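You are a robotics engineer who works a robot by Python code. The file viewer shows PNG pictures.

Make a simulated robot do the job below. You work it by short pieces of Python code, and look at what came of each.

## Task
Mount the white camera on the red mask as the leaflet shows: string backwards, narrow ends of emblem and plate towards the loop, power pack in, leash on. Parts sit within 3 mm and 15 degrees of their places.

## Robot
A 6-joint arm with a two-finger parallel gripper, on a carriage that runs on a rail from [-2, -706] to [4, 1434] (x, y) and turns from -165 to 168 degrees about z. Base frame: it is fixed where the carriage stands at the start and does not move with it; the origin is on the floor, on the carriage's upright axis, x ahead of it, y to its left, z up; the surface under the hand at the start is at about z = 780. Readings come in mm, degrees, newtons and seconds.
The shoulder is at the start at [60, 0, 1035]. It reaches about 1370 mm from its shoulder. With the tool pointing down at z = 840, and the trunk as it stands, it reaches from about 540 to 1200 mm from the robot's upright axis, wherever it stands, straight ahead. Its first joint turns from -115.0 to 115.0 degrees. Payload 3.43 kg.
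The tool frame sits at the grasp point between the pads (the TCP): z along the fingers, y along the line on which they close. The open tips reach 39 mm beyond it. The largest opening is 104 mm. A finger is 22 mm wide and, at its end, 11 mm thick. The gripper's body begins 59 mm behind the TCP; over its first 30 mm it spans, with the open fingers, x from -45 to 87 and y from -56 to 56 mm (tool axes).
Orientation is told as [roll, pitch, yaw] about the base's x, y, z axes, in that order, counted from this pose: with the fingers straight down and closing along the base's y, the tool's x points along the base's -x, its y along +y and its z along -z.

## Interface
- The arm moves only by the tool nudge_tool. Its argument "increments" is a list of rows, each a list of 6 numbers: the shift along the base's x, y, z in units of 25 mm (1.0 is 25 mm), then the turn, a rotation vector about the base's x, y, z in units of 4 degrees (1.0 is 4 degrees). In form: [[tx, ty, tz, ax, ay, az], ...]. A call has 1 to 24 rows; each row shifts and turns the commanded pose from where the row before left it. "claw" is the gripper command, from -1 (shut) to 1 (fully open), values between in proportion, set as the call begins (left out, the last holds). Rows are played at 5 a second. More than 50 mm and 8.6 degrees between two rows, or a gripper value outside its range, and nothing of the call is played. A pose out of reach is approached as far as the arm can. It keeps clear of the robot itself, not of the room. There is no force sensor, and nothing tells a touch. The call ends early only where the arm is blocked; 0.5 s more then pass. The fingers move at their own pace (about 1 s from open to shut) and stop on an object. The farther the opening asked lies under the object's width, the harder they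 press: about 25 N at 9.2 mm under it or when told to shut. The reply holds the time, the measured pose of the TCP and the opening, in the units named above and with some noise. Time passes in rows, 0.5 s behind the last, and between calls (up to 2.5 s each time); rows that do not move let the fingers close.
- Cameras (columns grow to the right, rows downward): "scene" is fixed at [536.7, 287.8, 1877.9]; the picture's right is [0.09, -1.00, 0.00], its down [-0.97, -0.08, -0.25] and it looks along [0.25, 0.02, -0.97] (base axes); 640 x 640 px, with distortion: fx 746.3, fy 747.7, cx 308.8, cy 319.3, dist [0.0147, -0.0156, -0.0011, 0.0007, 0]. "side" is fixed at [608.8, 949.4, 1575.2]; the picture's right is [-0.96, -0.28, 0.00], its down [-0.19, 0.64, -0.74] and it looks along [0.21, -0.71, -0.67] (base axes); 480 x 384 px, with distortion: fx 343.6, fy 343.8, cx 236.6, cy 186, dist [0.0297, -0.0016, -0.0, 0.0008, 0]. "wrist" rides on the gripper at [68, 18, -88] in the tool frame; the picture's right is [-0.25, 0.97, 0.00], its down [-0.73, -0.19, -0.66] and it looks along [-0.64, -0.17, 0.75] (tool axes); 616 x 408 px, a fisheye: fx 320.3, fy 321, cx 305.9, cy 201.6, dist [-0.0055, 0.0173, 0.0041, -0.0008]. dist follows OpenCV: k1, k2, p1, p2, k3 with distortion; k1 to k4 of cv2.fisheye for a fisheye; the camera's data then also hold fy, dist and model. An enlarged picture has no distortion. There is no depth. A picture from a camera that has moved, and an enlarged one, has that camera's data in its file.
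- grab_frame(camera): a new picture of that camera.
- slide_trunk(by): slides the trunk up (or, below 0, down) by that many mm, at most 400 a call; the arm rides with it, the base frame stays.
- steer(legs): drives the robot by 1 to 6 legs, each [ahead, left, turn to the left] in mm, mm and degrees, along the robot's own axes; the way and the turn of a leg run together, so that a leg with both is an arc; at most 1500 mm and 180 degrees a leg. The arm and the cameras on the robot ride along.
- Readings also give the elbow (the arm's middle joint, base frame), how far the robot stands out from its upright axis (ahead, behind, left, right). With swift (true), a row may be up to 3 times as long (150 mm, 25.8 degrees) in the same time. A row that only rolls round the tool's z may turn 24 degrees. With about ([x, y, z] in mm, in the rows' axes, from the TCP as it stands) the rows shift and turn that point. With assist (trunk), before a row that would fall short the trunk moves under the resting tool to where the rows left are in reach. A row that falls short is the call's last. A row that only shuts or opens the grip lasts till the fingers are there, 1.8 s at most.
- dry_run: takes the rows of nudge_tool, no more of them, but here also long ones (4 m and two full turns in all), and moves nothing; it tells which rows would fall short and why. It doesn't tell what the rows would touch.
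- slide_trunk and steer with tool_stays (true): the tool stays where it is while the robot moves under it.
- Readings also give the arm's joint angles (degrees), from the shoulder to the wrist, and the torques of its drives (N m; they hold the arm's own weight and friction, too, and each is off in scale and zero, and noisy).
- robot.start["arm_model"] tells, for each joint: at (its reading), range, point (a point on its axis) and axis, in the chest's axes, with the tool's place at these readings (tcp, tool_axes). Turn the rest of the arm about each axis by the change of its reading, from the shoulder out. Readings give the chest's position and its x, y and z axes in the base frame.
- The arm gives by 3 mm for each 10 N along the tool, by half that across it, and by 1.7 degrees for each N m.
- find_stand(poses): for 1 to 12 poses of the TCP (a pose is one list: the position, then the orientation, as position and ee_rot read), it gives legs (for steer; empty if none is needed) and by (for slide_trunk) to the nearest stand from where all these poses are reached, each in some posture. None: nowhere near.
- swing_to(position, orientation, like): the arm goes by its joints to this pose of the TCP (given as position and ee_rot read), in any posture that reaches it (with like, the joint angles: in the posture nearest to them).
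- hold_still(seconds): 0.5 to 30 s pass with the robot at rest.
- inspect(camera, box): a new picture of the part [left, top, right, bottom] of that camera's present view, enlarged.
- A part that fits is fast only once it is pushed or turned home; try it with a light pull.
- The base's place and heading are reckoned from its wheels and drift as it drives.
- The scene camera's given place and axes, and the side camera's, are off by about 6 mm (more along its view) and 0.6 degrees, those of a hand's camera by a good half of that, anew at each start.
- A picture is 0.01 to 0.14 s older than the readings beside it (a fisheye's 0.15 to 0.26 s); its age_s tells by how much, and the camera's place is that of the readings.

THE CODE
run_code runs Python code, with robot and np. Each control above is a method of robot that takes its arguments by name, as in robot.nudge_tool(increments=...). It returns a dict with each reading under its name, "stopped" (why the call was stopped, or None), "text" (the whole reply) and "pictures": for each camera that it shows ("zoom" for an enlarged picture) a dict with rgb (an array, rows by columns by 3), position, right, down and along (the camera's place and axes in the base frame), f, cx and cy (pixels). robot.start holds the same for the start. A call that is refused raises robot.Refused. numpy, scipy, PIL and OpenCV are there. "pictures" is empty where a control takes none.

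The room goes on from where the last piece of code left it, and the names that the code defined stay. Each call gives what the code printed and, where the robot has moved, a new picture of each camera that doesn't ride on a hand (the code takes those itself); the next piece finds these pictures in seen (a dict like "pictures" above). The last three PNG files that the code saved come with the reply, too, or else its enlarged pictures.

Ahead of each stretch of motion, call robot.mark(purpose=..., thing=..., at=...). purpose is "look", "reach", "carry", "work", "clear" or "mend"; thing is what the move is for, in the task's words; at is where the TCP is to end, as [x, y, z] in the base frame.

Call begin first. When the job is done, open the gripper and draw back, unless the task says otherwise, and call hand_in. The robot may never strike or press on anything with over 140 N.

Request:
begin()

```text
The code runs in /workdir/runs/start0.
clock: 0.0
position: [808.9, -45.8, 1108.7]
ee_rot: [0.0, 0.1, 0.0]
gripper_width: 104.1
joint angles: [3.5, 30.2, 0.0, 103.6, 0.0, 46.2, -3.5]
joint torques: [1.89, -49.78, 0.32, -11.48, 0.15, -0.11, -0.34]
elbow: [445.5, -21.0, 1609.2]
trunk travel left (down, up): [-650.0, 340.0]
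robot x, y, heading: [0.2, 1.5, -0.0]
stands out: [871.0, 283.0, 1664.0, 936.0]
chest position: [-0.4, 0.5, 1035.5]
chest axes: [[1.0, 0.0, 0.0], [0.0, 1.0, 0.0], [0.0, 0.0, 1.0]]
at 0 s; pictures: scene, side
```

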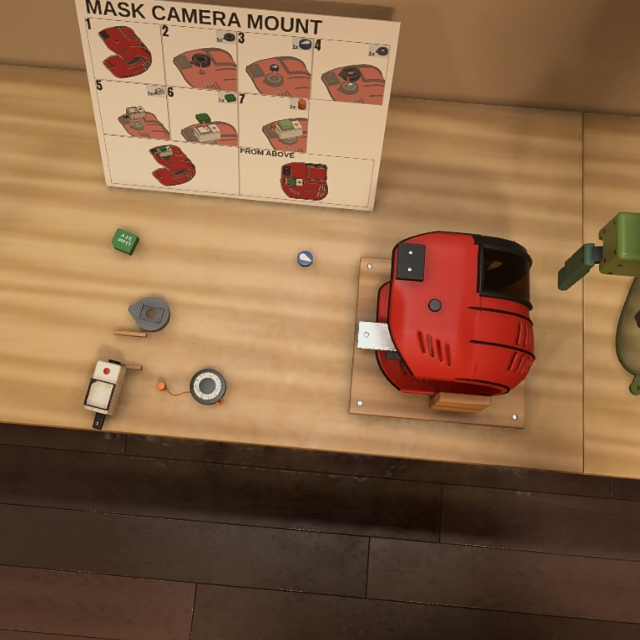

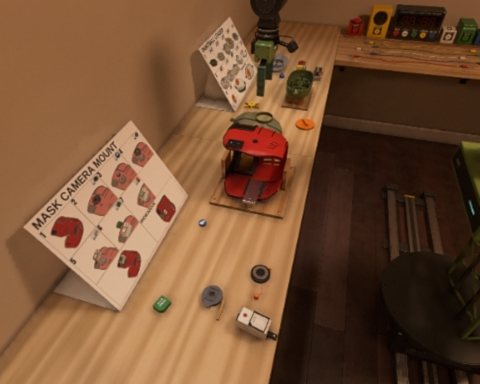

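```python
import cv2, json
from PIL import Image
print(robot.start.keys())
print(robot.start['text'])
print(robot.start['arm_model'])
def sv(p,n): Image.fromarray(p['rgb']).save(n)
r=robot.inspect(camera='scene',box=[70,0,250,140]); print(r['pictures'].keys()); z=r['pictures']['zoom']; print(z['rgb'].shape, {k:v for k,v in z.items() if k!='rgb'}); sv(z,'a.png')
r=robot.inspect(camera='scene',box=[230,10,410,150]); sv(r['pictures']['zoom'],'b.png')
r=robot.inspect(camera='scene',box=[130,100,350,220]); sv(r['pictures']['zoom'],'c.png')
```

```text
dict_keys(['stopped', 'text', 'clock', 'position', 'ee_rot', 'gripper_width', 'joint angles', 'joint torques', 'elbow', 'trunk travel left (down, up)', 'robot x, y, heading', 'stands out', 'chest position', 'chest axes', 'pictures', 'arm_model'])
clock: 0.0
position: [808.9, -45.8, 1108.7]
ee_rot: [0.0, 0.1, 0.0]
gripper_width: 104.1
joint angles: [3.5, 30.2, 0.0, 103.6, 0.0, 46.2, -3.5]
joint torques: [1.89, -49.78, 0.32, -11.48, 0.15, -0.11, -0.34]
elbow: [445.5, -21.0, 1609.2]
trunk travel left (down, up): [-650.0, 340.0]
robot x, y, heading: [0.2, 1.5, -0.0]
stands out: [871.0, 283.0, 1664.0, 936.0]
chest position: [-0.4, 0.5, 1035.5]
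chest axes: [[1.0, 0.0, 0.0], [0.0, 1.0, 0.0], [0.0, 0.0, 1.0]]
{'at': [3.5, 30.19, 0.0, 103.62, -0.01, 46.2, -3.49], 'range': [[-112.0, 112.0], [-18.0, 155.0], [0.0, 0.0], [2.0, 147.0], [-164.0, 164.0], [-115.0, 115.0], [-172.0, 172.0]], 'point': [[60.0, 0.0, -100.0], [60.0, 0.0, 0.0], [163.9, -6.4, 178.9], [446.3, -23.6, 573.1], [584.4, -32.1, 504.7], [809.8, -45.9, 288.2], [809.7, -45.9, 218.2]], 'axis': [[0.0, 0.0, -1.0], [0.0611, 0.9981, 0.0], [0.0, 0.0, 0.0], [0.0611, 0.9981, 0.0], [0.7204, -0.0441, -0.6922], [0.061, 0.9981, -0.0001], [0.0, -0.0001, -1.0]], 'slides': [False, False, False, False, False, False, False], 'tcp': [809.7, -45.9, 73.7], 'tool_axes': [[-1.0, 0.0001, 0.0], [0.0001, 1.0, -0.0001], [0.0, -0.0001, -1.0]]}
dict_keys(['zoom'])
(640, 640, 3) {'position': array([ 536.7,  287.8, 1877.9]), 'right': array([ 0.0853, -0.9964,  0.    ]), 'down': array([-0.9655, -0.0826, -0.247 ]), 'along': array([ 0.2461,  0.0211, -0.969 ]), 'f': 2658.2, 'cx': 848.9, 'cy': 1187.8, 'age_s': 0.066}
at 0 s; pictures: a.png, b.png, c.png
```

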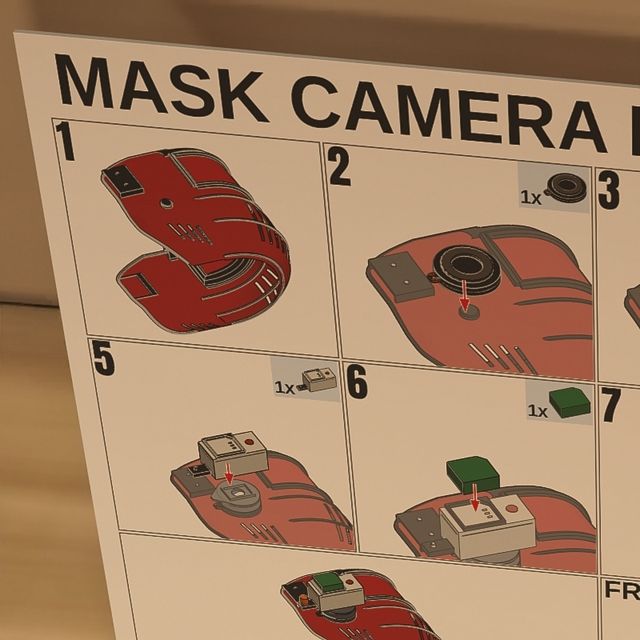

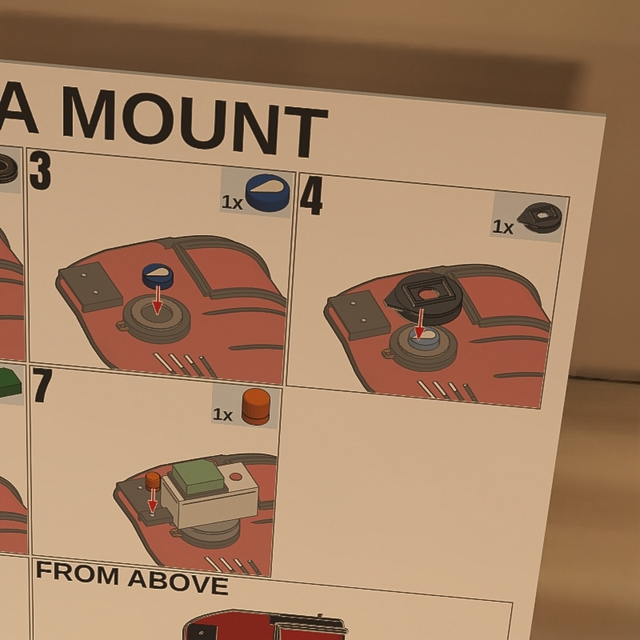

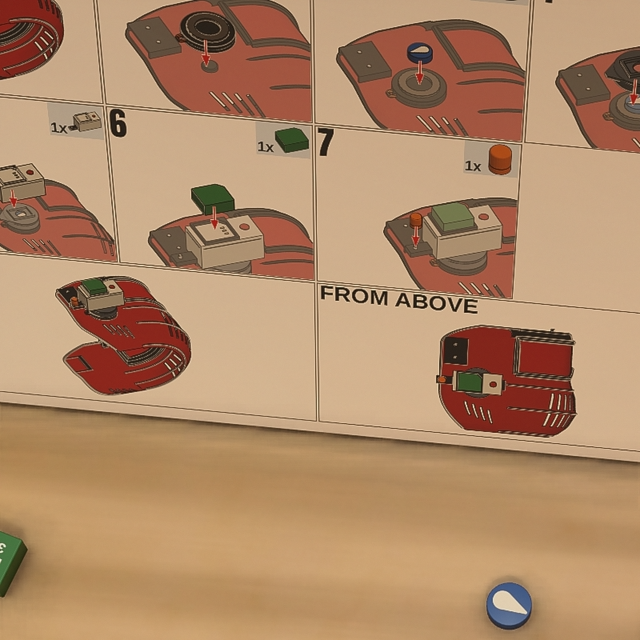

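```python
def zz(cam,box,n=None):
    z=robot.inspect(camera=cam,box=box)['pictures']['zoom']
    if n: sv(z,n)
    return z
zz('scene',[155,20,245,110],'a.png'); zz('scene',[232,25,322,115],'b.png'); zz('scene',[305,30,395,120],'c.png')
```

```text
at 0 s; pictures: a.png, b.png, c.png
```

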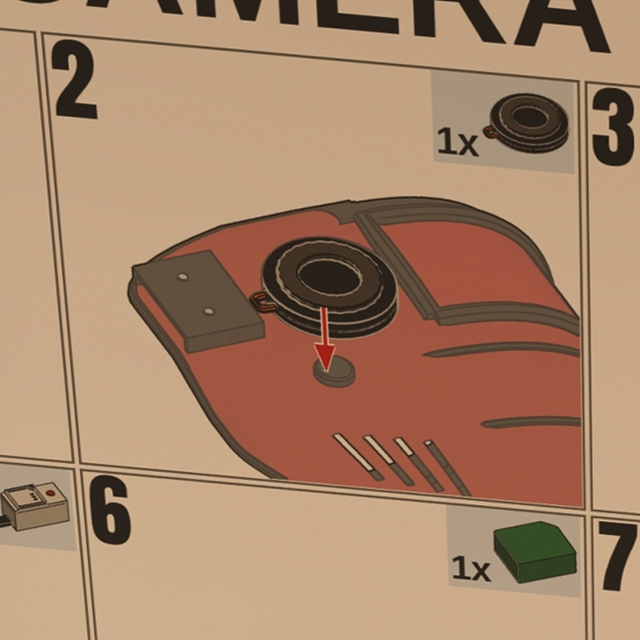

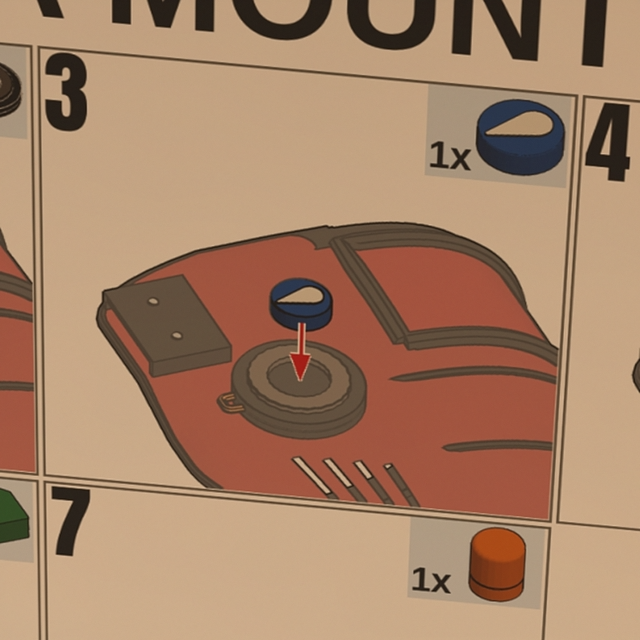

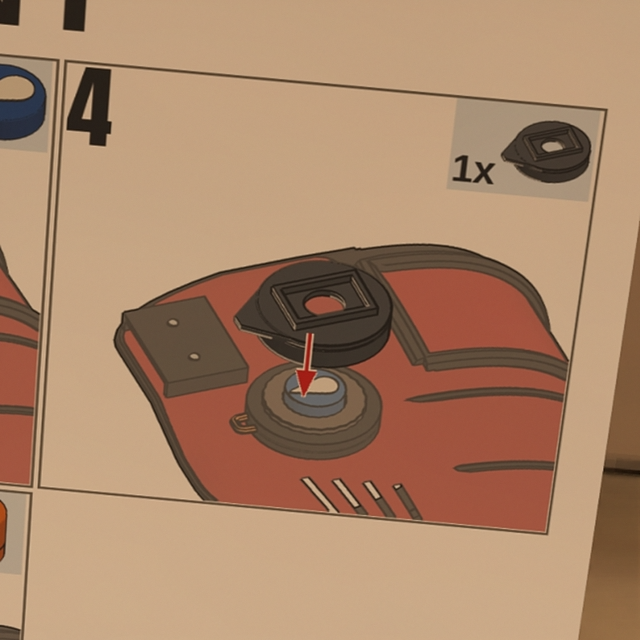

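```python
zz('scene',[95,70,175,150],'a.png'); zz('scene',[165,75,245,155],'b.png'); zz('scene',[235,80,315,160],'c.png')
```

```text
at 0 s; pictures: a.png, b.png, c.png
```

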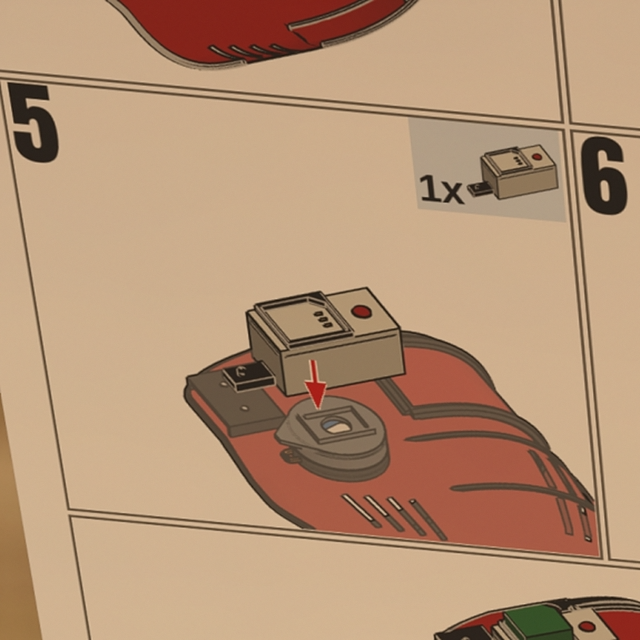

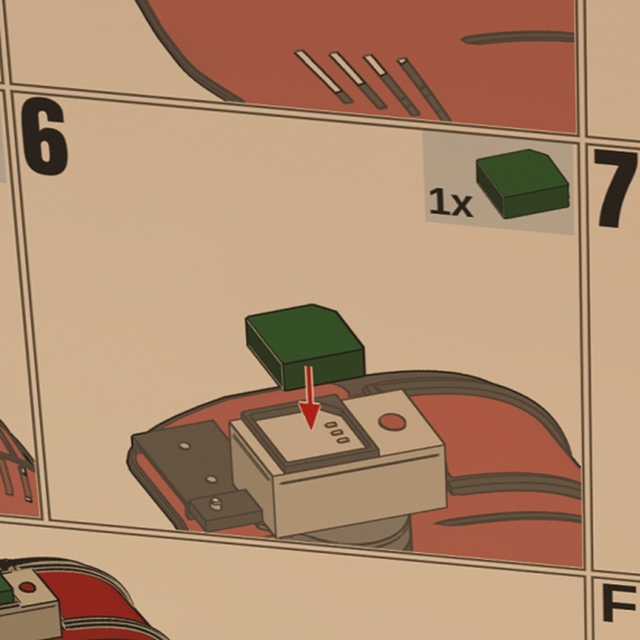

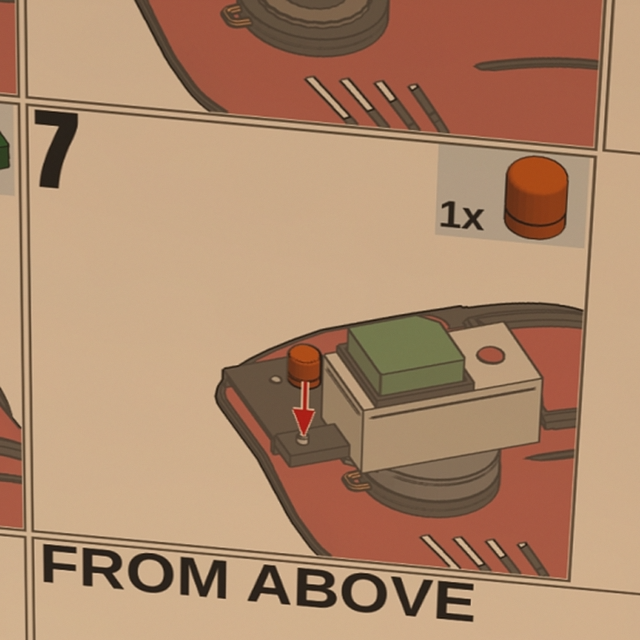

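```python
zz('scene',[135,130,215,210],'a.png'); zz('scene',[265,140,345,220],'b.png'); zz('scene',[335,215,555,435],'c.png')
```

```text
at 0 s; pictures: a.png, b.png, c.png
```

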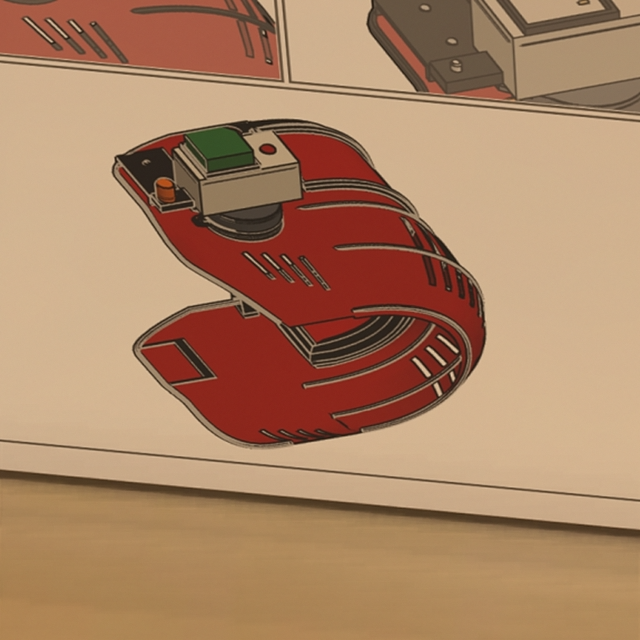

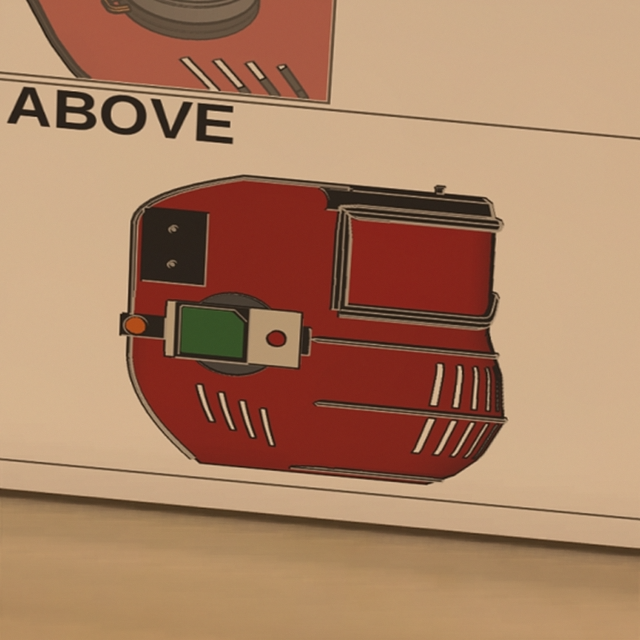

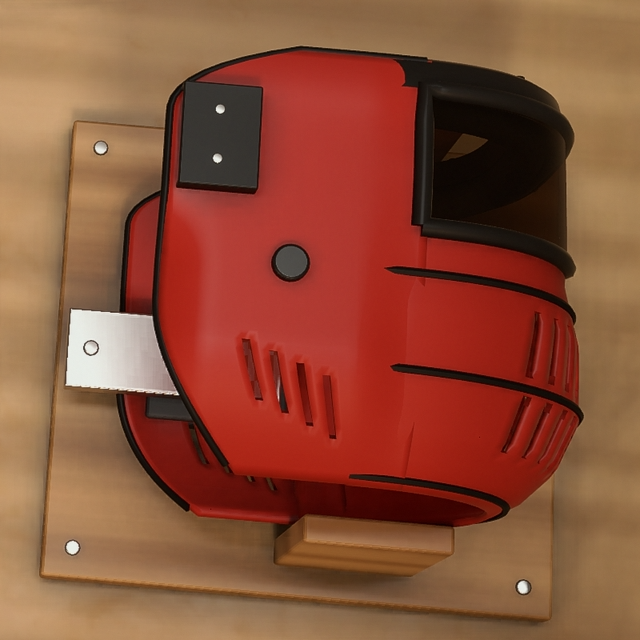

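```python
zz('scene',[60,340,160,440],'a.png'); zz('scene',[145,335,245,435],'b.png'); zz('scene',[95,265,195,365],'c.png')
```

```text
at 0 s; pictures: a.png, b.png, c.png
```

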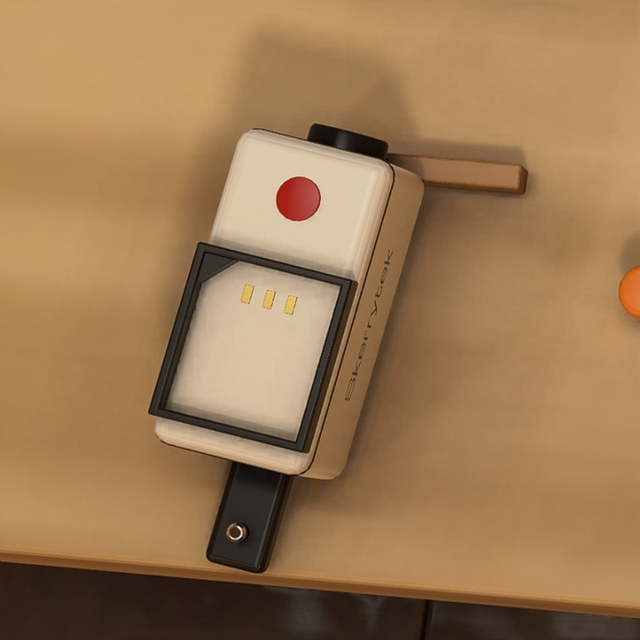

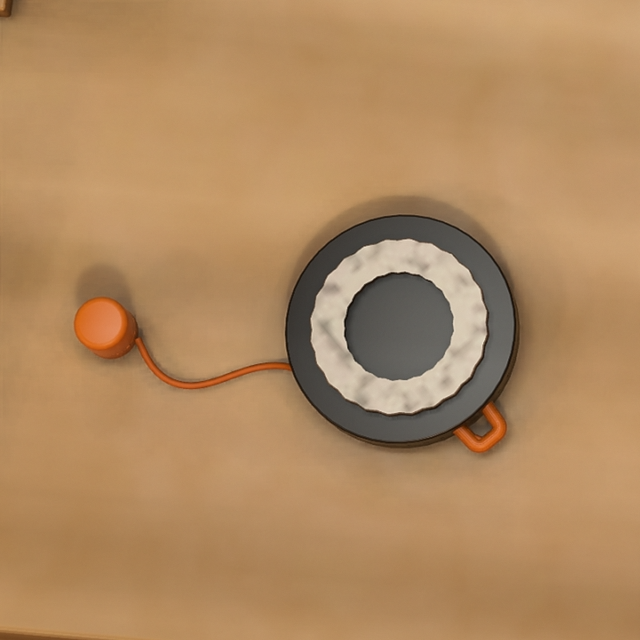

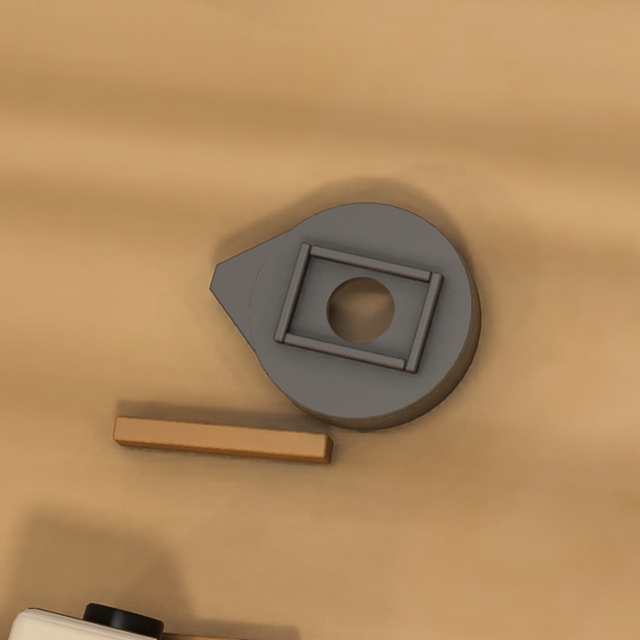

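```python
zz('scene',[95,210,155,270],'a.png'); zz('scene',[275,230,335,290],'b.png'); zz('scene',[385,255,485,355],'c.png')
```

```text
at 0 s; pictures: a.png, b.png, c.png
```

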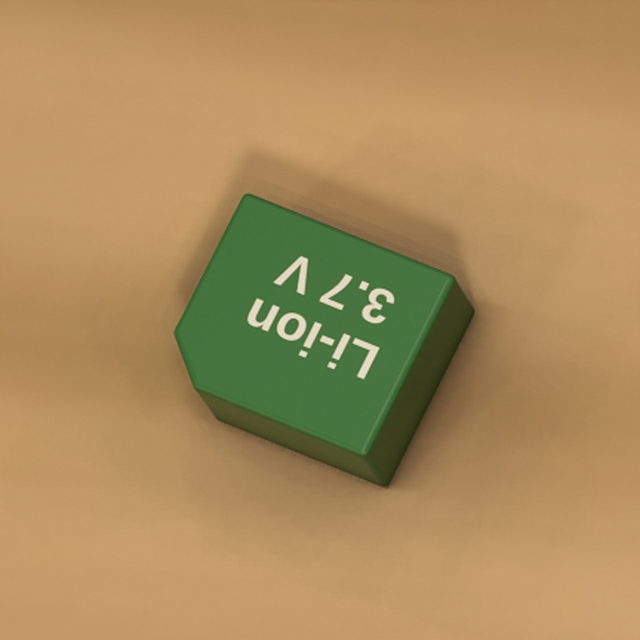

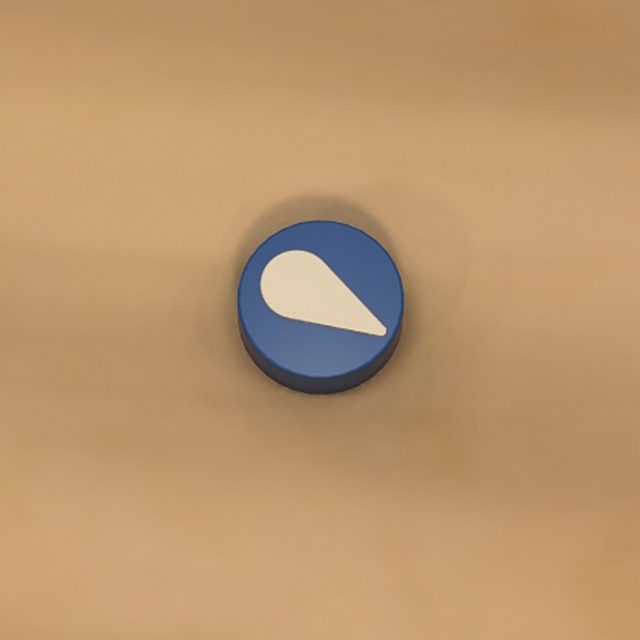

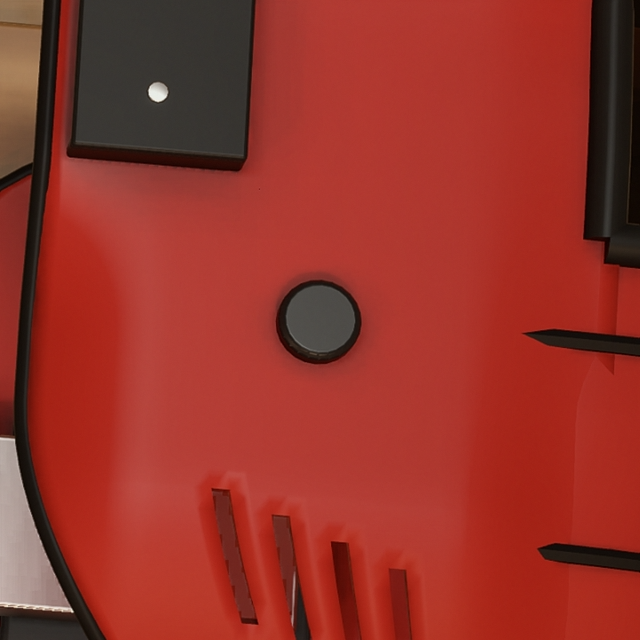

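```python
zz('side',[200,250,300,350],'a.png'); zz('side',[200,110,310,220],'b.png'); sv(robot.grab_frame(camera='wrist')['pictures']['wrist'],'c.png')
```

```text
at 0 s; pictures: a.png, b.png, c.png
```

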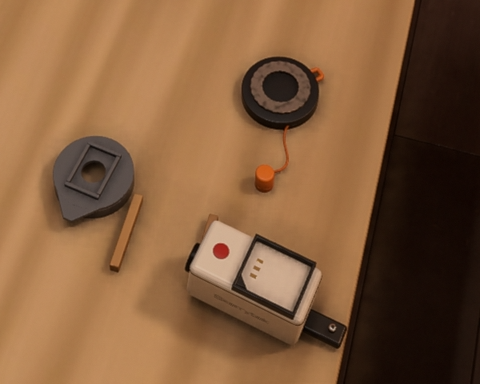

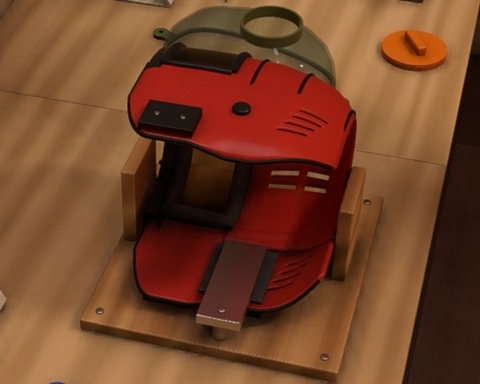

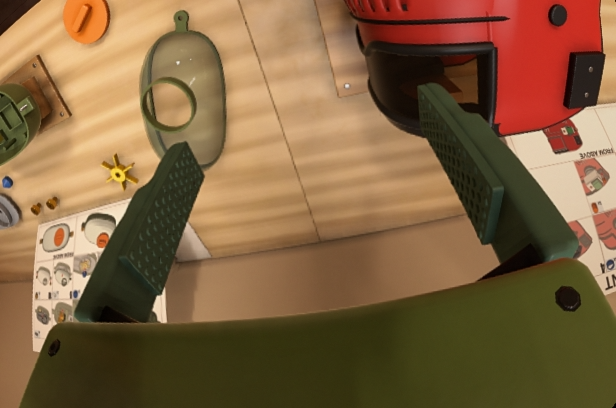

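```python
from scipy.spatial.transform import Rotation as Rot
from scipy.optimize import least_squares
np.set_printoptions(precision=2,suppress=True,linewidth=150)
for k,p in robot.start['pictures'].items(): print(k,{a:b for a,b in p.items() if a!='rgb'})
w0=robot.grab_frame(camera='wrist'); print(w0['text']); w0=w0['pictures']['wrist']; print({a:b for a,b in w0.items() if a!='rgb'})
def camR(p): 
    M=np.array([p['right'],p['down'],p['along']],float).T
    u,s,vt=np.linalg.svd(M); return u@vt
def norm_xy(p,uv):
    uv=np.array(uv,float).reshape(-1,1,2)
    K=np.array([[p['f'],0,p['cx']],[0,p.get('fy',p['f']),p['cy']],[0,0,1.]])
    if 'dist' in p and p['dist'] is not None:
        d=np.array(p['dist'],float)
        if len(d)==4: return cv2.fisheye.undistortPoints(uv,K,d).reshape(-1,2)
        return cv2.undistortPoints(uv,K,d).reshape(-1,2)
    return (uv.reshape(-1,2)-[p['cx'],p['cy']])/[K[0,0],K[1,1]]
def ray(p,uv):
    n=norm_xy(p,uv)[0]; d=camR(p)@np.array([n[0],n[1],1]); return np.array(p['position'],float),d/np.linalg.norm(d)
def atz(p,uv,z):
    o,d=ray(p,uv); return o+d*(z-o[2])/d[2]
def tri(*obs):
    A=np.zeros((3,3));b=np.zeros(3);rs=[ray(p,uv) for p,uv in obs]
    for o,d in rs: M=np.eye(3)-np.outer(d,d);A+=M;b+=M@o
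    X=np.linalg.solve(A,b); return X,[round(float(np.linalg.norm(np.cross(X-o,d))),1) for o,d in rs]
def proj(p,X):
    X=np.atleast_2d(np.array(X,float)); c=(X-p['position'])@camR(p)
    K=np.array([[p['f'],0,p['cx']],[0,p.get('fy',p['f']),p['cy']],[0,0,1.]])
    if 'dist' in p and p['dist'] is not None:
        d=np.array(p['dist'],float)
        if len(d)==4:
            r=np.hypot(c[:,0],c[:,1]); th=np.arctan2(r,c[:,2]); td=th*(1+d[0]*th**2+d[1]*th**4+d[2]*th**6+d[3]*th**8)
            return c[:,:2]/np.maximum(r,1e-9)[:,None]*td[:,None]*[K[0,0],K[1,1]]+[p['cx'],p['cy']]
        return cv2.projectPoints(c,np.zeros(3),np.zeros(3),K,d)[0].reshape(-1,2)
    return c[:,:2]/c[:,2:]*[K[0,0],K[1,1]]+[p['cx'],p['cy']]
Z={}
Z['s_mask']=zz('scene',[335,215,555,435]); Z['d_mask']=zz('side',[200,110,310,220])
Z['s_cam']=zz('scene',[60,340,160,440]); Z['s_ring']=zz('scene',[145,335,245,435]); Z['s_plate']=zz('scene',[95,265,195,365]); Z['d_parts']=zz('side',[200,250,300,350])
print('stud',tri((Z['s_mask'],(291,262)),(Z['d_mask'],(241,107))))
print('rivet1',tri((Z['s_mask'],(220,108)),(Z['d_mask'],(157,113))))
print('rivet2',tri((Z['s_mask'],(217,158)),(Z['d_mask'],(182,117))))
print('screwFL',tri((Z['s_mask'],(100,148)),(Z['d_mask'],(99,310))))
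print('screwNL',tri((Z['s_mask'],(72,547)),(Z['d_mask'],(324,357))))
print('screwNR',tri((Z['s_mask'],(524,587)),(Z['d_mask'],(366,202))))
print('clamp',tri((Z['s_mask'],(91,348)),(Z['d_mask'],(221,311))))
print('red button',tri((Z['s_cam'],(298,198)),(Z['d_parts'],(221,251))))
print('cam stud',tri((Z['s_cam'],(236,532)),(Z['d_parts'],(332,326))))
print('ring',tri((Z['s_ring'],(399,326)),(Z['d_parts'],(280,86))))
print('cap',tri((Z['s_ring'],(101,323)),(Z['d_parts'],(264,172))))
print('plate',tri((Z['s_plate'],(361,310)),(Z['d_parts'],(94,172))))
zz('scene',[540,195,640,305],'a.png'); zz('side',[235,20,315,110],'b.png'); zz('side',[140,200,220,320],'c.png')
```

```text
scene {'position': array([ 536.7,  287.8, 1877.9]), 'right': array([ 0.09, -1.  ,  0.  ]), 'down': array([-0.97, -0.08, -0.25]), 'along': array([ 0.25,  0.02, -0.97]), 'f': 746.3, 'cx': 308.8, 'cy': 319.3, 'fy': 747.7, 'dist': array([ 0.01, -0.02, -0.  ,  0.  ,  0.  ]), 'model': 'radial', 'age_s': 0.066}
wrist {'position': array([ 741.6,  -27.4, 1195.3]), 'right': array([0.25, 0.97, 0.  ]), 'down': array([ 0.73, -0.19,  0.66]), 'along': array([ 0.63, -0.17, -0.76]), 'f': 320.3, 'cx': 305.9, 'cy': 201.6, 'fy': 321.0, 'dist': array([-0.01,  0.02,  0.  , -0.  ]), 'model': 'fisheye', 'age_s': 0.181}
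side {'position': array([ 608.8,  949.4, 1575.2]), 'right': array([-0.96, -0.28,  0.  ]), 'down': array([-0.19,  0.64, -0.74]), 'along': array([ 0.21, -0.71, -0.67]), 'f': 343.6, 'cx': 236.6, 'cy': 186.0, 'fy': 343.8, 'dist': array([ 0.03, -0.  , -0.  ,  0.  ,  0.  ]), 'model': 'radial', 'age_s': 0.083}
taken
{'position': array([ 741.6,  -27.4, 1195.3]), 'right': array([0.25, 0.97, 0.  ]), 'down': array([ 0.73, -0.19,  0.66]), 'along': array([ 0.63, -0.17, -0.76]), 'f': 320.3, 'cx': 305.9, 'cy': 201.6, 'fy': 321.0, 'dist': array([-0.01,  0.02,  0.  , -0.  ]), 'model': 'fisheye', 'age_s': 0.181}
stud (array([ 785.05,  157.96, 1017.89]), [0.3, 0.3])
rivet1 (array([ 846.82,  190.89, 1022.33]), [1.0, 1.0])
rivet2 (array([ 825.47,  191.02, 1022.46]), [0.5, 0.5])
screwFL (array([891.81, 228.26, 825.44]), [1.0, 1.0])
screwNL (array([687.55, 228.56, 825.01]), [1.0, 1.0])
screwNR (array([687.48,   9.66, 825.52]), [0.3, 0.3])
clamp (array([780.17, 227.63, 854.14]), [1.2, 1.2])
red button (array([697.43, 584.29, 853.01]), [1.7, 1.7])
cam stud (array([627.85, 595.19, 823.37]), [1.1, 1.1])
ring (array([693.57, 446.71, 821.87]), [1.3, 1.3])
cap (array([688.26, 512.42, 824.71]), [1.2, 1.2])
plate (array([791.59, 540.67, 822.35]), [2.2, 2.2])
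at 0 s; pictures: a.png, b.png, c.png
```

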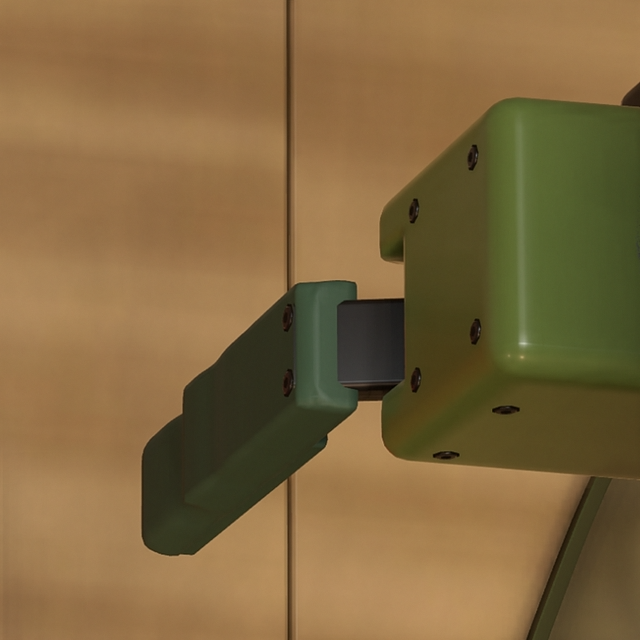

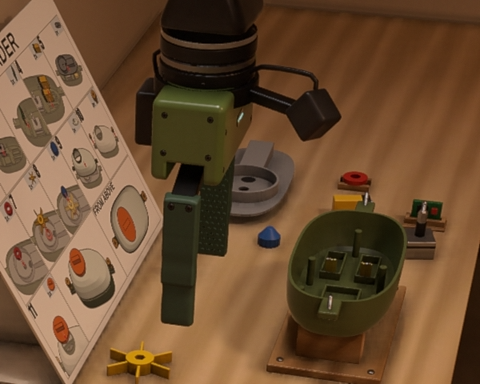

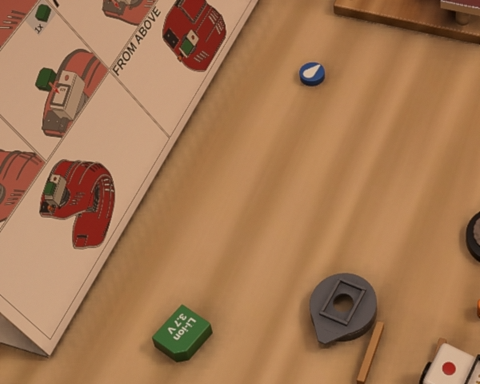

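```python
Z['d_cam']=zz('side',[225,295,285,350],'a.png'); Z['d_ring']=zz('side',[235,255,290,305],'b.png'); Z['d_plate']=zz('side',[190,275,245,325],'c.png')
```

```text
at 0 s; pictures: a.png, b.png, c.png
```

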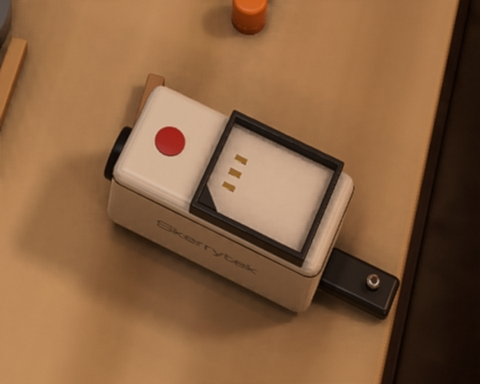

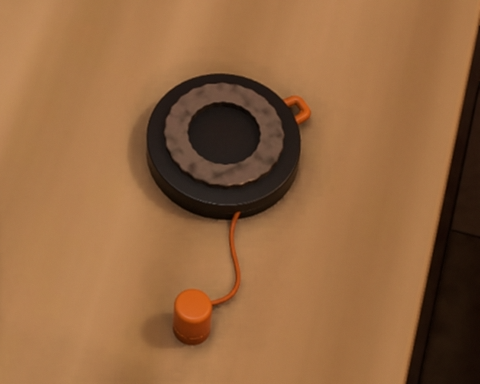

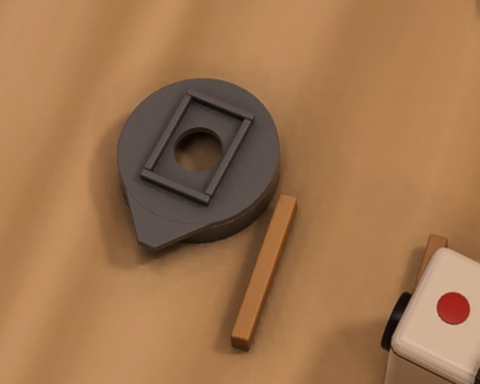

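```python
zz('scene',[150,360,205,415],'a.png'); zz('scene',[182,360,237,415],'b.png'); zz('scene',[90,340,150,400],'c.png')
```

```text
at 0 s; pictures: a.png, b.png, c.png
```

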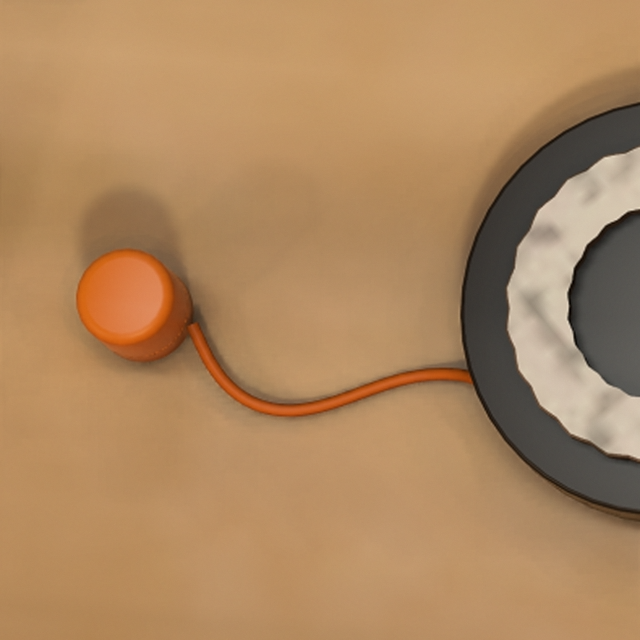

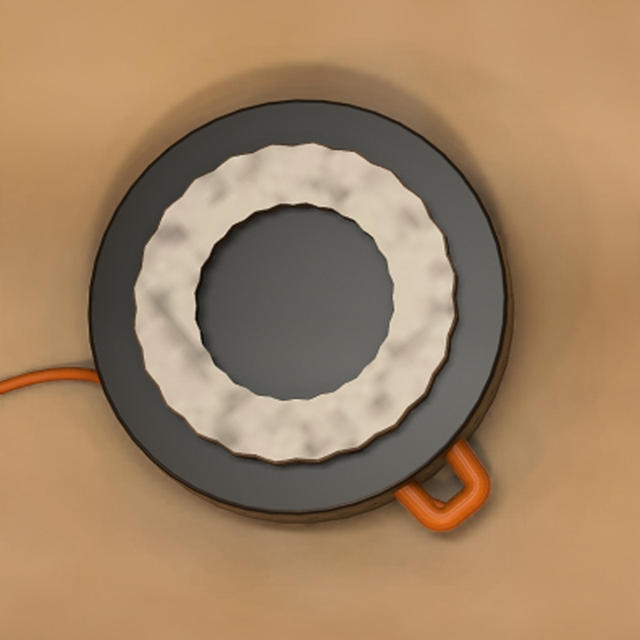

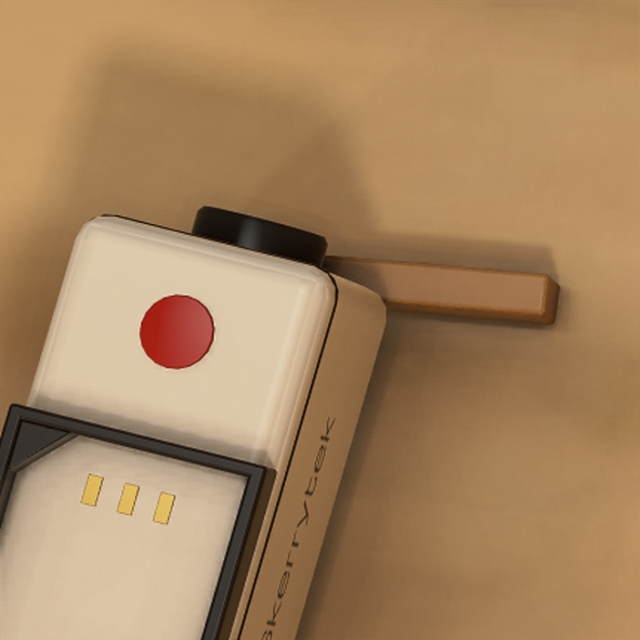

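```python
def tool_R(e): return Rot.from_euler('xyz',e,degrees=True).as_matrix()@np.diag([-1.,1,-1])
Z['w0_a']=zz('wrist',[516,0,616,110],'a.png'); Z['w0_b']=zz('wrist',[300,30,460,150],'b.png'); Z['w0_c']=zz('wrist',[60,0,240,200],'c.png')
for k in ['w0_a','w0_b','w0_c']:
    print({a:b for a,b in Z[k].items() if a!='rgb'},Z[k]['rgb'].shape)
np.set_printoptions(precision=4)
print(w0['position'],w0['right'],w0['down'],w0['along'],w0['dist'])
Rt=tool_R(robot.start['ee_rot']); print(Rt.T@(w0['position']-robot.start['position']), Rt.T@camR(w0))
np.set_printoptions(precision=2)
```

```text
{'position': array([ 741.6,  -27.4, 1195.3]), 'right': array([0.25, 0.97, 0.  ]), 'down': array([ 0.73, -0.19,  0.66]), 'along': array([ 0.63, -0.17, -0.76]), 'f': 342.4, 'cx': -118.4, 'cy': 734.1, 'age_s': 0.181} (616, 616, 3)
{'position': array([ 741.6,  -27.4, 1195.3]), 'right': array([0.25, 0.97, 0.  ]), 'down': array([ 0.73, -0.19,  0.66]), 'along': array([ 0.63, -0.17, -0.76]), 'f': 1019.0, 'cx': 20.7, 'cy': 721.0, 'age_s': 0.181} (616, 616, 3)
{'position': array([ 741.6,  -27.4, 1195.3]), 'right': array([0.25, 0.97, 0.  ]), 'down': array([ 0.73, -0.19,  0.66]), 'along': array([ 0.63, -0.17, -0.76]), 'f': 654.1, 'cx': 752.3, 'cy': 617.3, 'age_s': 0.181} (616, 616, 3)
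[ 741.6  -27.4 1195.3] [0.2523 0.9677 0.0004] [ 0.7306 -0.1908  0.6557] [ 0.6346 -0.1651 -0.755 ] [-0.0055  0.0173  0.0041 -0.0008]
[ 67.451   18.4    -86.4824] [[-0.2523 -0.7294 -0.6359]
 [ 0.9677 -0.1908 -0.1651]
 [-0.0009 -0.657   0.7539]]
at 0 s; pictures: a.png, b.png, c.png
```

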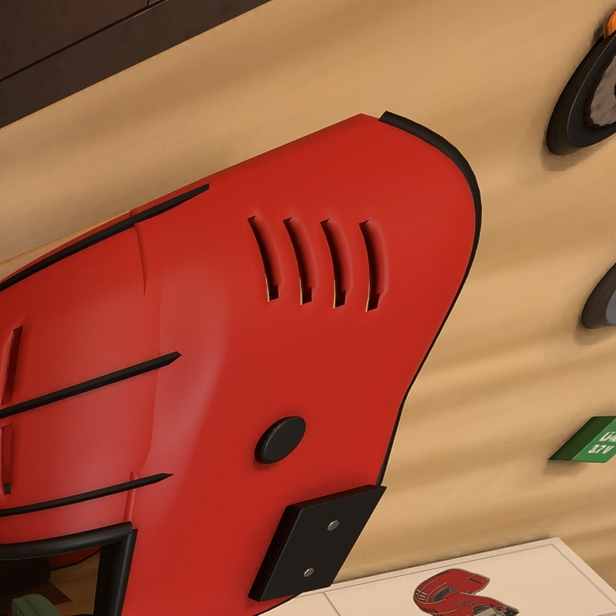

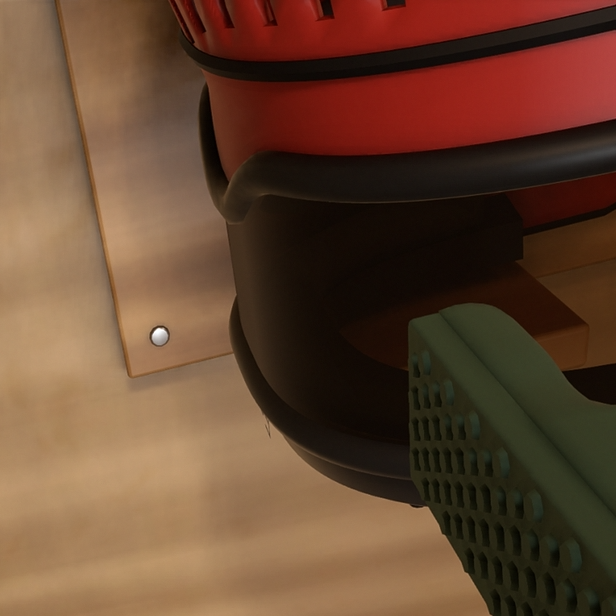

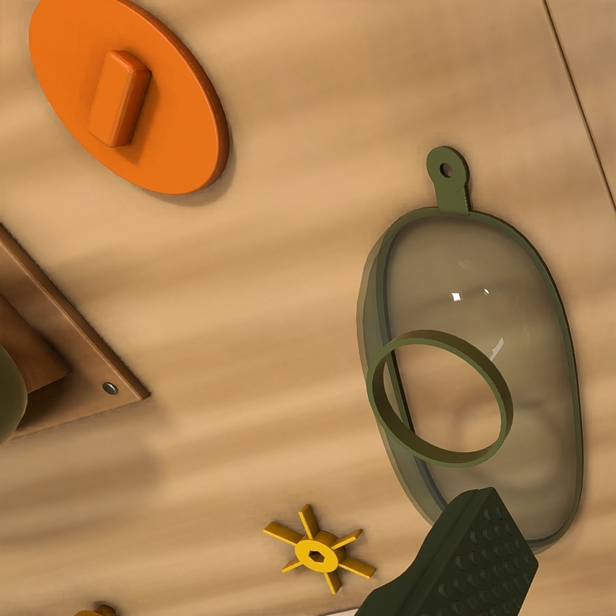

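```python
for n,s,d,w in [('stud',(291,262),(241,107),(283,439)),('r1',(220,108),(157,113),(308.5,572)),('r2',(217,158),(182,117),(333,525))]:
    print(n,tri((Z['s_mask'],s),(Z['w0_a'],w)),tri((Z['d_mask'],d),(Z['w0_a'],w)))
Z['d_hand']=zz('side',[235,20,315,110]); Z['s_hand']=zz('scene',[540,195,640,305])
print('impeller',tri((Z['d_hand'],(139,359)),(Z['w0_c'],(316,556))))
print('screw',tri((Z['d_hand'],(287,358)),(Z['w0_c'],(110,388))))
print('finger screws',tri((Z['s_hand'],(288,317)),(Z['d_hand'],(173,208))),tri((Z['s_hand'],(288,383)),(Z['d_hand'],(190,209))))
print('body screws',tri((Z['s_hand'],(473,157)),(Z['d_hand'],(165,114))),tri((Z['s_hand'],(476,331)),(Z['d_hand'],(210,117))),tri((Z['s_hand'],(414,210)),(Z['d_hand'],(163,152))),tri((Z['s_hand'],(416,380)),(Z['d_hand'],(207,156))))
print('tip',tri((Z['s_hand'],(143,497)),(Z['d_hand'],(178,322))))
P0=np.array(robot.start['position'])
tip=P0+[[11,63,-39],[-11,63,-39],[11,52,-39],[-11,52,-39]]
print(proj(Z['s_hand'],tip),proj(Z['d_hand'],tip),proj(Z['w0_b'],tip))
print(robot.find_stand(poses=[[690,447,822,0,0,43],[785,158,1030,0,0,-90],[890,590,822,0,0,73],[790,541,822,0,0,-90],[680,585,830,0,0,-8]]))
```

```text
stud (array([791.9 , 153.1 , 986.06]), [2.6, 2.6]) (array([ 787.32,  138.01, 1003.33]), [1.9, 1.9])
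r1 (array([857.41, 187.8 , 993.01]), [1.1, 1.1]) (array([ 849.94,  172.64, 1007.81]), [1.9, 1.9])
r2 (array([834.4 , 187.88, 993.04]), [1.4, 1.4]) (array([ 828.41,  172.48, 1007.96]), [2.1, 2.1])
impeller (array([ 930.62, -398.87,  814.25]), [3.1, 3.1])
screw (array([ 786.27, -415.32,  831.21]), [3.7, 3.7])
finger screws (array([ 809.35,   37.64, 1173.54]), [0.6, 0.6]) (array([ 797.64,   37.91, 1174.22]), [0.2, 0.2])
body screws (array([ 818.44,   27.84, 1228.95]), [0.4, 0.4]) (array([ 789.11,   28.24, 1230.1 ]), [0.8, 0.8]) (array([ 818.69,   28.02, 1204.95]), [0.4, 0.4]) (array([ 789.46,   28.22, 1205.5 ]), [0.9, 0.9])
tip (array([ 802.34,   36.51, 1093.39]), [0.4, 0.4])
[[203.56 457.48]
 [203.57 565.79]
 [260.39 462.08]
 [260.77 570.45]] [[157.95 336.73]
 [188.32 340.96]
 [161.66 329.57]
 [191.83 333.74]] [[487.71 470.9 ]
 [494.72 309.62]
 [403.56 489.56]
 [401.07 332.71]]
{'stopped': None, 'text': 'legs: [[0.4, 151.1, 0.0], [0.0, 0.0, 15.0]]\nby: 0.0', 'legs': [[0.4, 151.1, 0.0], [0.0, 0.0, 15.0]], 'by': 0.0, 'pictures': {}}
at 0 s; pictures: scene, side, 042_zoom.png, 043_zoom.png
```

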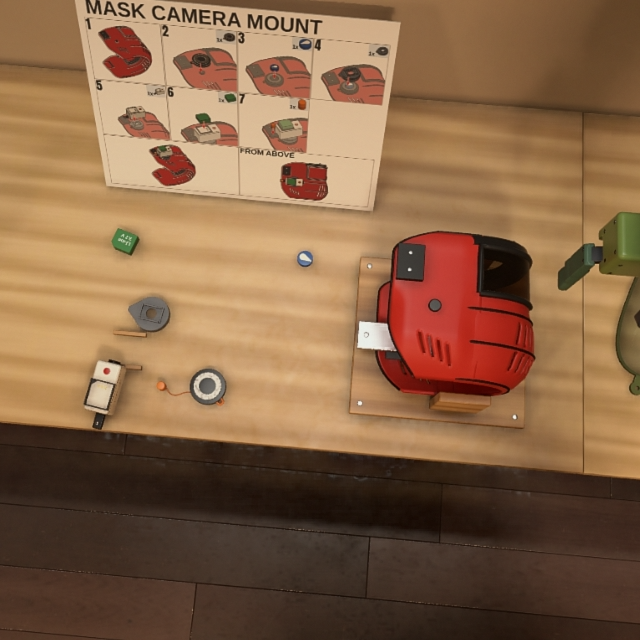

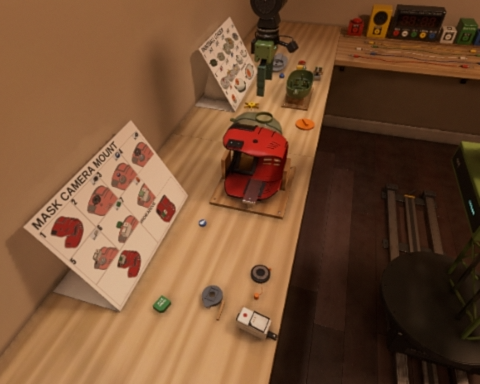

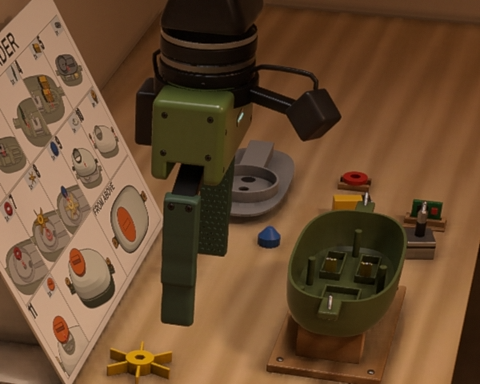

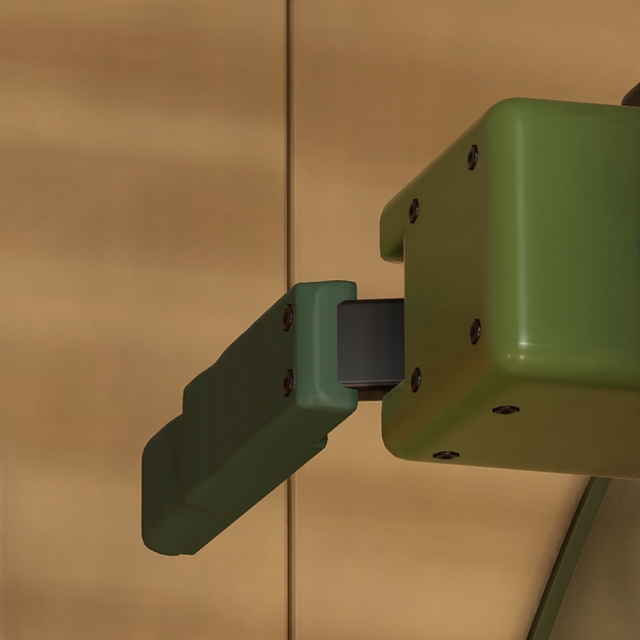

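```python
def rows_between(p0,R0,p1,R1,n=1):
    dp=(np.array(p1,float)-p0)/25/n; rv=Rot.from_matrix(R1@R0.T).as_rotvec(degrees=True)/4/n
    return [list(dp)+list(rv)]*n
def Ry(y): return tool_R([0,0,y])
def dry(seq,p=None,yaw=0):
    p=np.array(robot.start['position'] if p is None else p,float); rows=[]
    for q in seq:
        rows.append(list((np.array(q[:3])-p)/25)+[0,0,(q[3]-yaw)/4]); p=np.array(q[:3],float); yaw=q[3]
    return robot.dry_run(increments=rows)['text']
print(dry([[700,430,1000,43],[700,430,821,43],[700,430,1100,0],[790,142,1100,-90],[790,142,1020,-90],[790,142,1100,-90],[890,300,900,65],[890,300,822,65]]))
print(dry([[800,400,1100,0],[900,580,900,73],[900,580,821,73],[900,580,1100,0],[797,525,900,-90],[797,525,821,-120],[690,570,900,-8],[690,570,830,-8]]))
for q in [[690,447,822,0,0,43],[785,158,1030,0,0,-90],[890,590,822,0,0,73],[790,541,822,0,0,-90],[680,585,830,0,0,-8]]:
    print(q,robot.find_stand(poses=[q])['text'])
```

```text
would fall short: row 1, 2, 3, 4 (row 1: the arm would meet the robot's body; short by 176.0 mm and 15.0 degrees; another posture of the arm reaches the last pose; with assist the robot looks for a place from which the rows are in reach)
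would fall short: row 1, 2, 3, 4, 5, 6, 7, 8 (row 1: the arm would meet the robot's body; short by 110.0 mm and 0.0 degrees; no clear posture reaches the last pose from here; with assist the robot looks for a place from which the rows are in reach)
[690, 447, 822, 0, 0, 43] legs: [[0.0, 0.0, 15.0]]
by: 0.0
[785, 158, 1030, 0, 0, -90] legs: []
by: 0.0
[890, 590, 822, 0, 0, 73] legs: [[0.9, 297.1, 0.0]]
by: 0.0
[790, 541, 822, 0, 0, -90] legs: [[0.0, 0.0, 15.0]]
by: 0.0
[680, 585, 830, 0, 0, -8] legs: [[0.0, 0.0, -30.0]]
by: 0.0
at 0 s; pictures: scene, side
```

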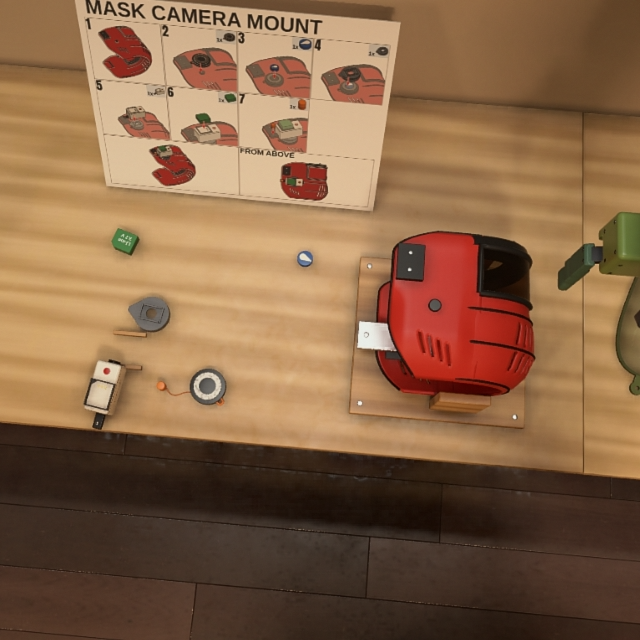

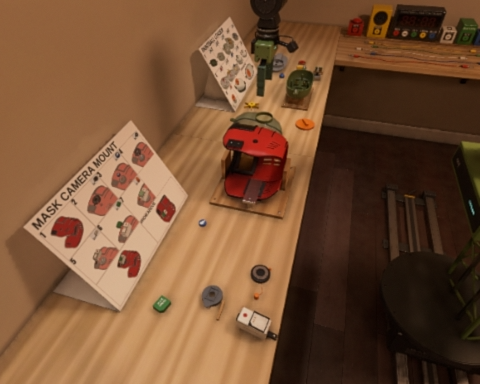

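```python
zz('side',[330,130,480,384],'a.png')
for y in [150,200,250,280,300,350]:
    print(y,dry([[800,y,1109,0]]))
for y in [-200,-400,-600]:
    print(y,dry([[800,y,1109,0]]))
for q in [[700,200,830,0],[700,250,830,0],[900,300,830,0],[900,400,830,0],[900,250,830,0]]:
    print(q,dry([[q[0],0,q[2],0],q]))
```

```text
150 every row is in reach
200 every row is in reach
250 every row is in reach
280 every row is in reach
300 would fall short: row 1 (row 1: the arm would meet the robot's body; short by 11.0 mm and 0.0 degrees; no clear posture reaches the last pose from here; it does with the tool turned by [0.0, 15.0, 0.0] degrees about the base axes; with assist the robot looks for a place from which the rows are in reach)
350 would fall short: row 1 (row 1: the arm would meet the robot's body; short by 61.0 mm and 0.0 degrees; no clear posture reaches the last pose from here; it does with the tool turned by [21.0, 21.0, 0.0] degrees about the base axes; with assist the robot looks for a place from which the rows are in reach)
-200 every row is in reach
-400 would fall short: row 1 (row 1: the arm would meet the robot's body; short by 113.0 mm and 0.0 degrees; no clear posture reaches the last pose from here; with assist the robot looks for a place from which the rows are in reach)
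-600 would fall short: row 1 (row 1: the arm would meet the robot's body; short by 313.0 mm and 0.0 degrees; no clear posture reaches the last pose from here; with assist the robot looks for a place from which the rows are in reach)
[700, 200, 830, 0] every row is in reach
[700, 250, 830, 0] every row is in reach
[900, 300, 830, 0] every row is in reach
[900, 400, 830, 0] would fall short: row 2 (row 2: the arm would meet the robot's body; short by 73.0 mm and 0.0 degrees; no clear posture reaches the last pose from here; it does with the tool turned by [21.0, 21.0, 0.0] degrees about the base axes; with assist the robot looks for a place from which the rows are in reach)
[900, 250, 830, 0] every row is in reach
at 0 s; pictures: scene, side, a.png
```

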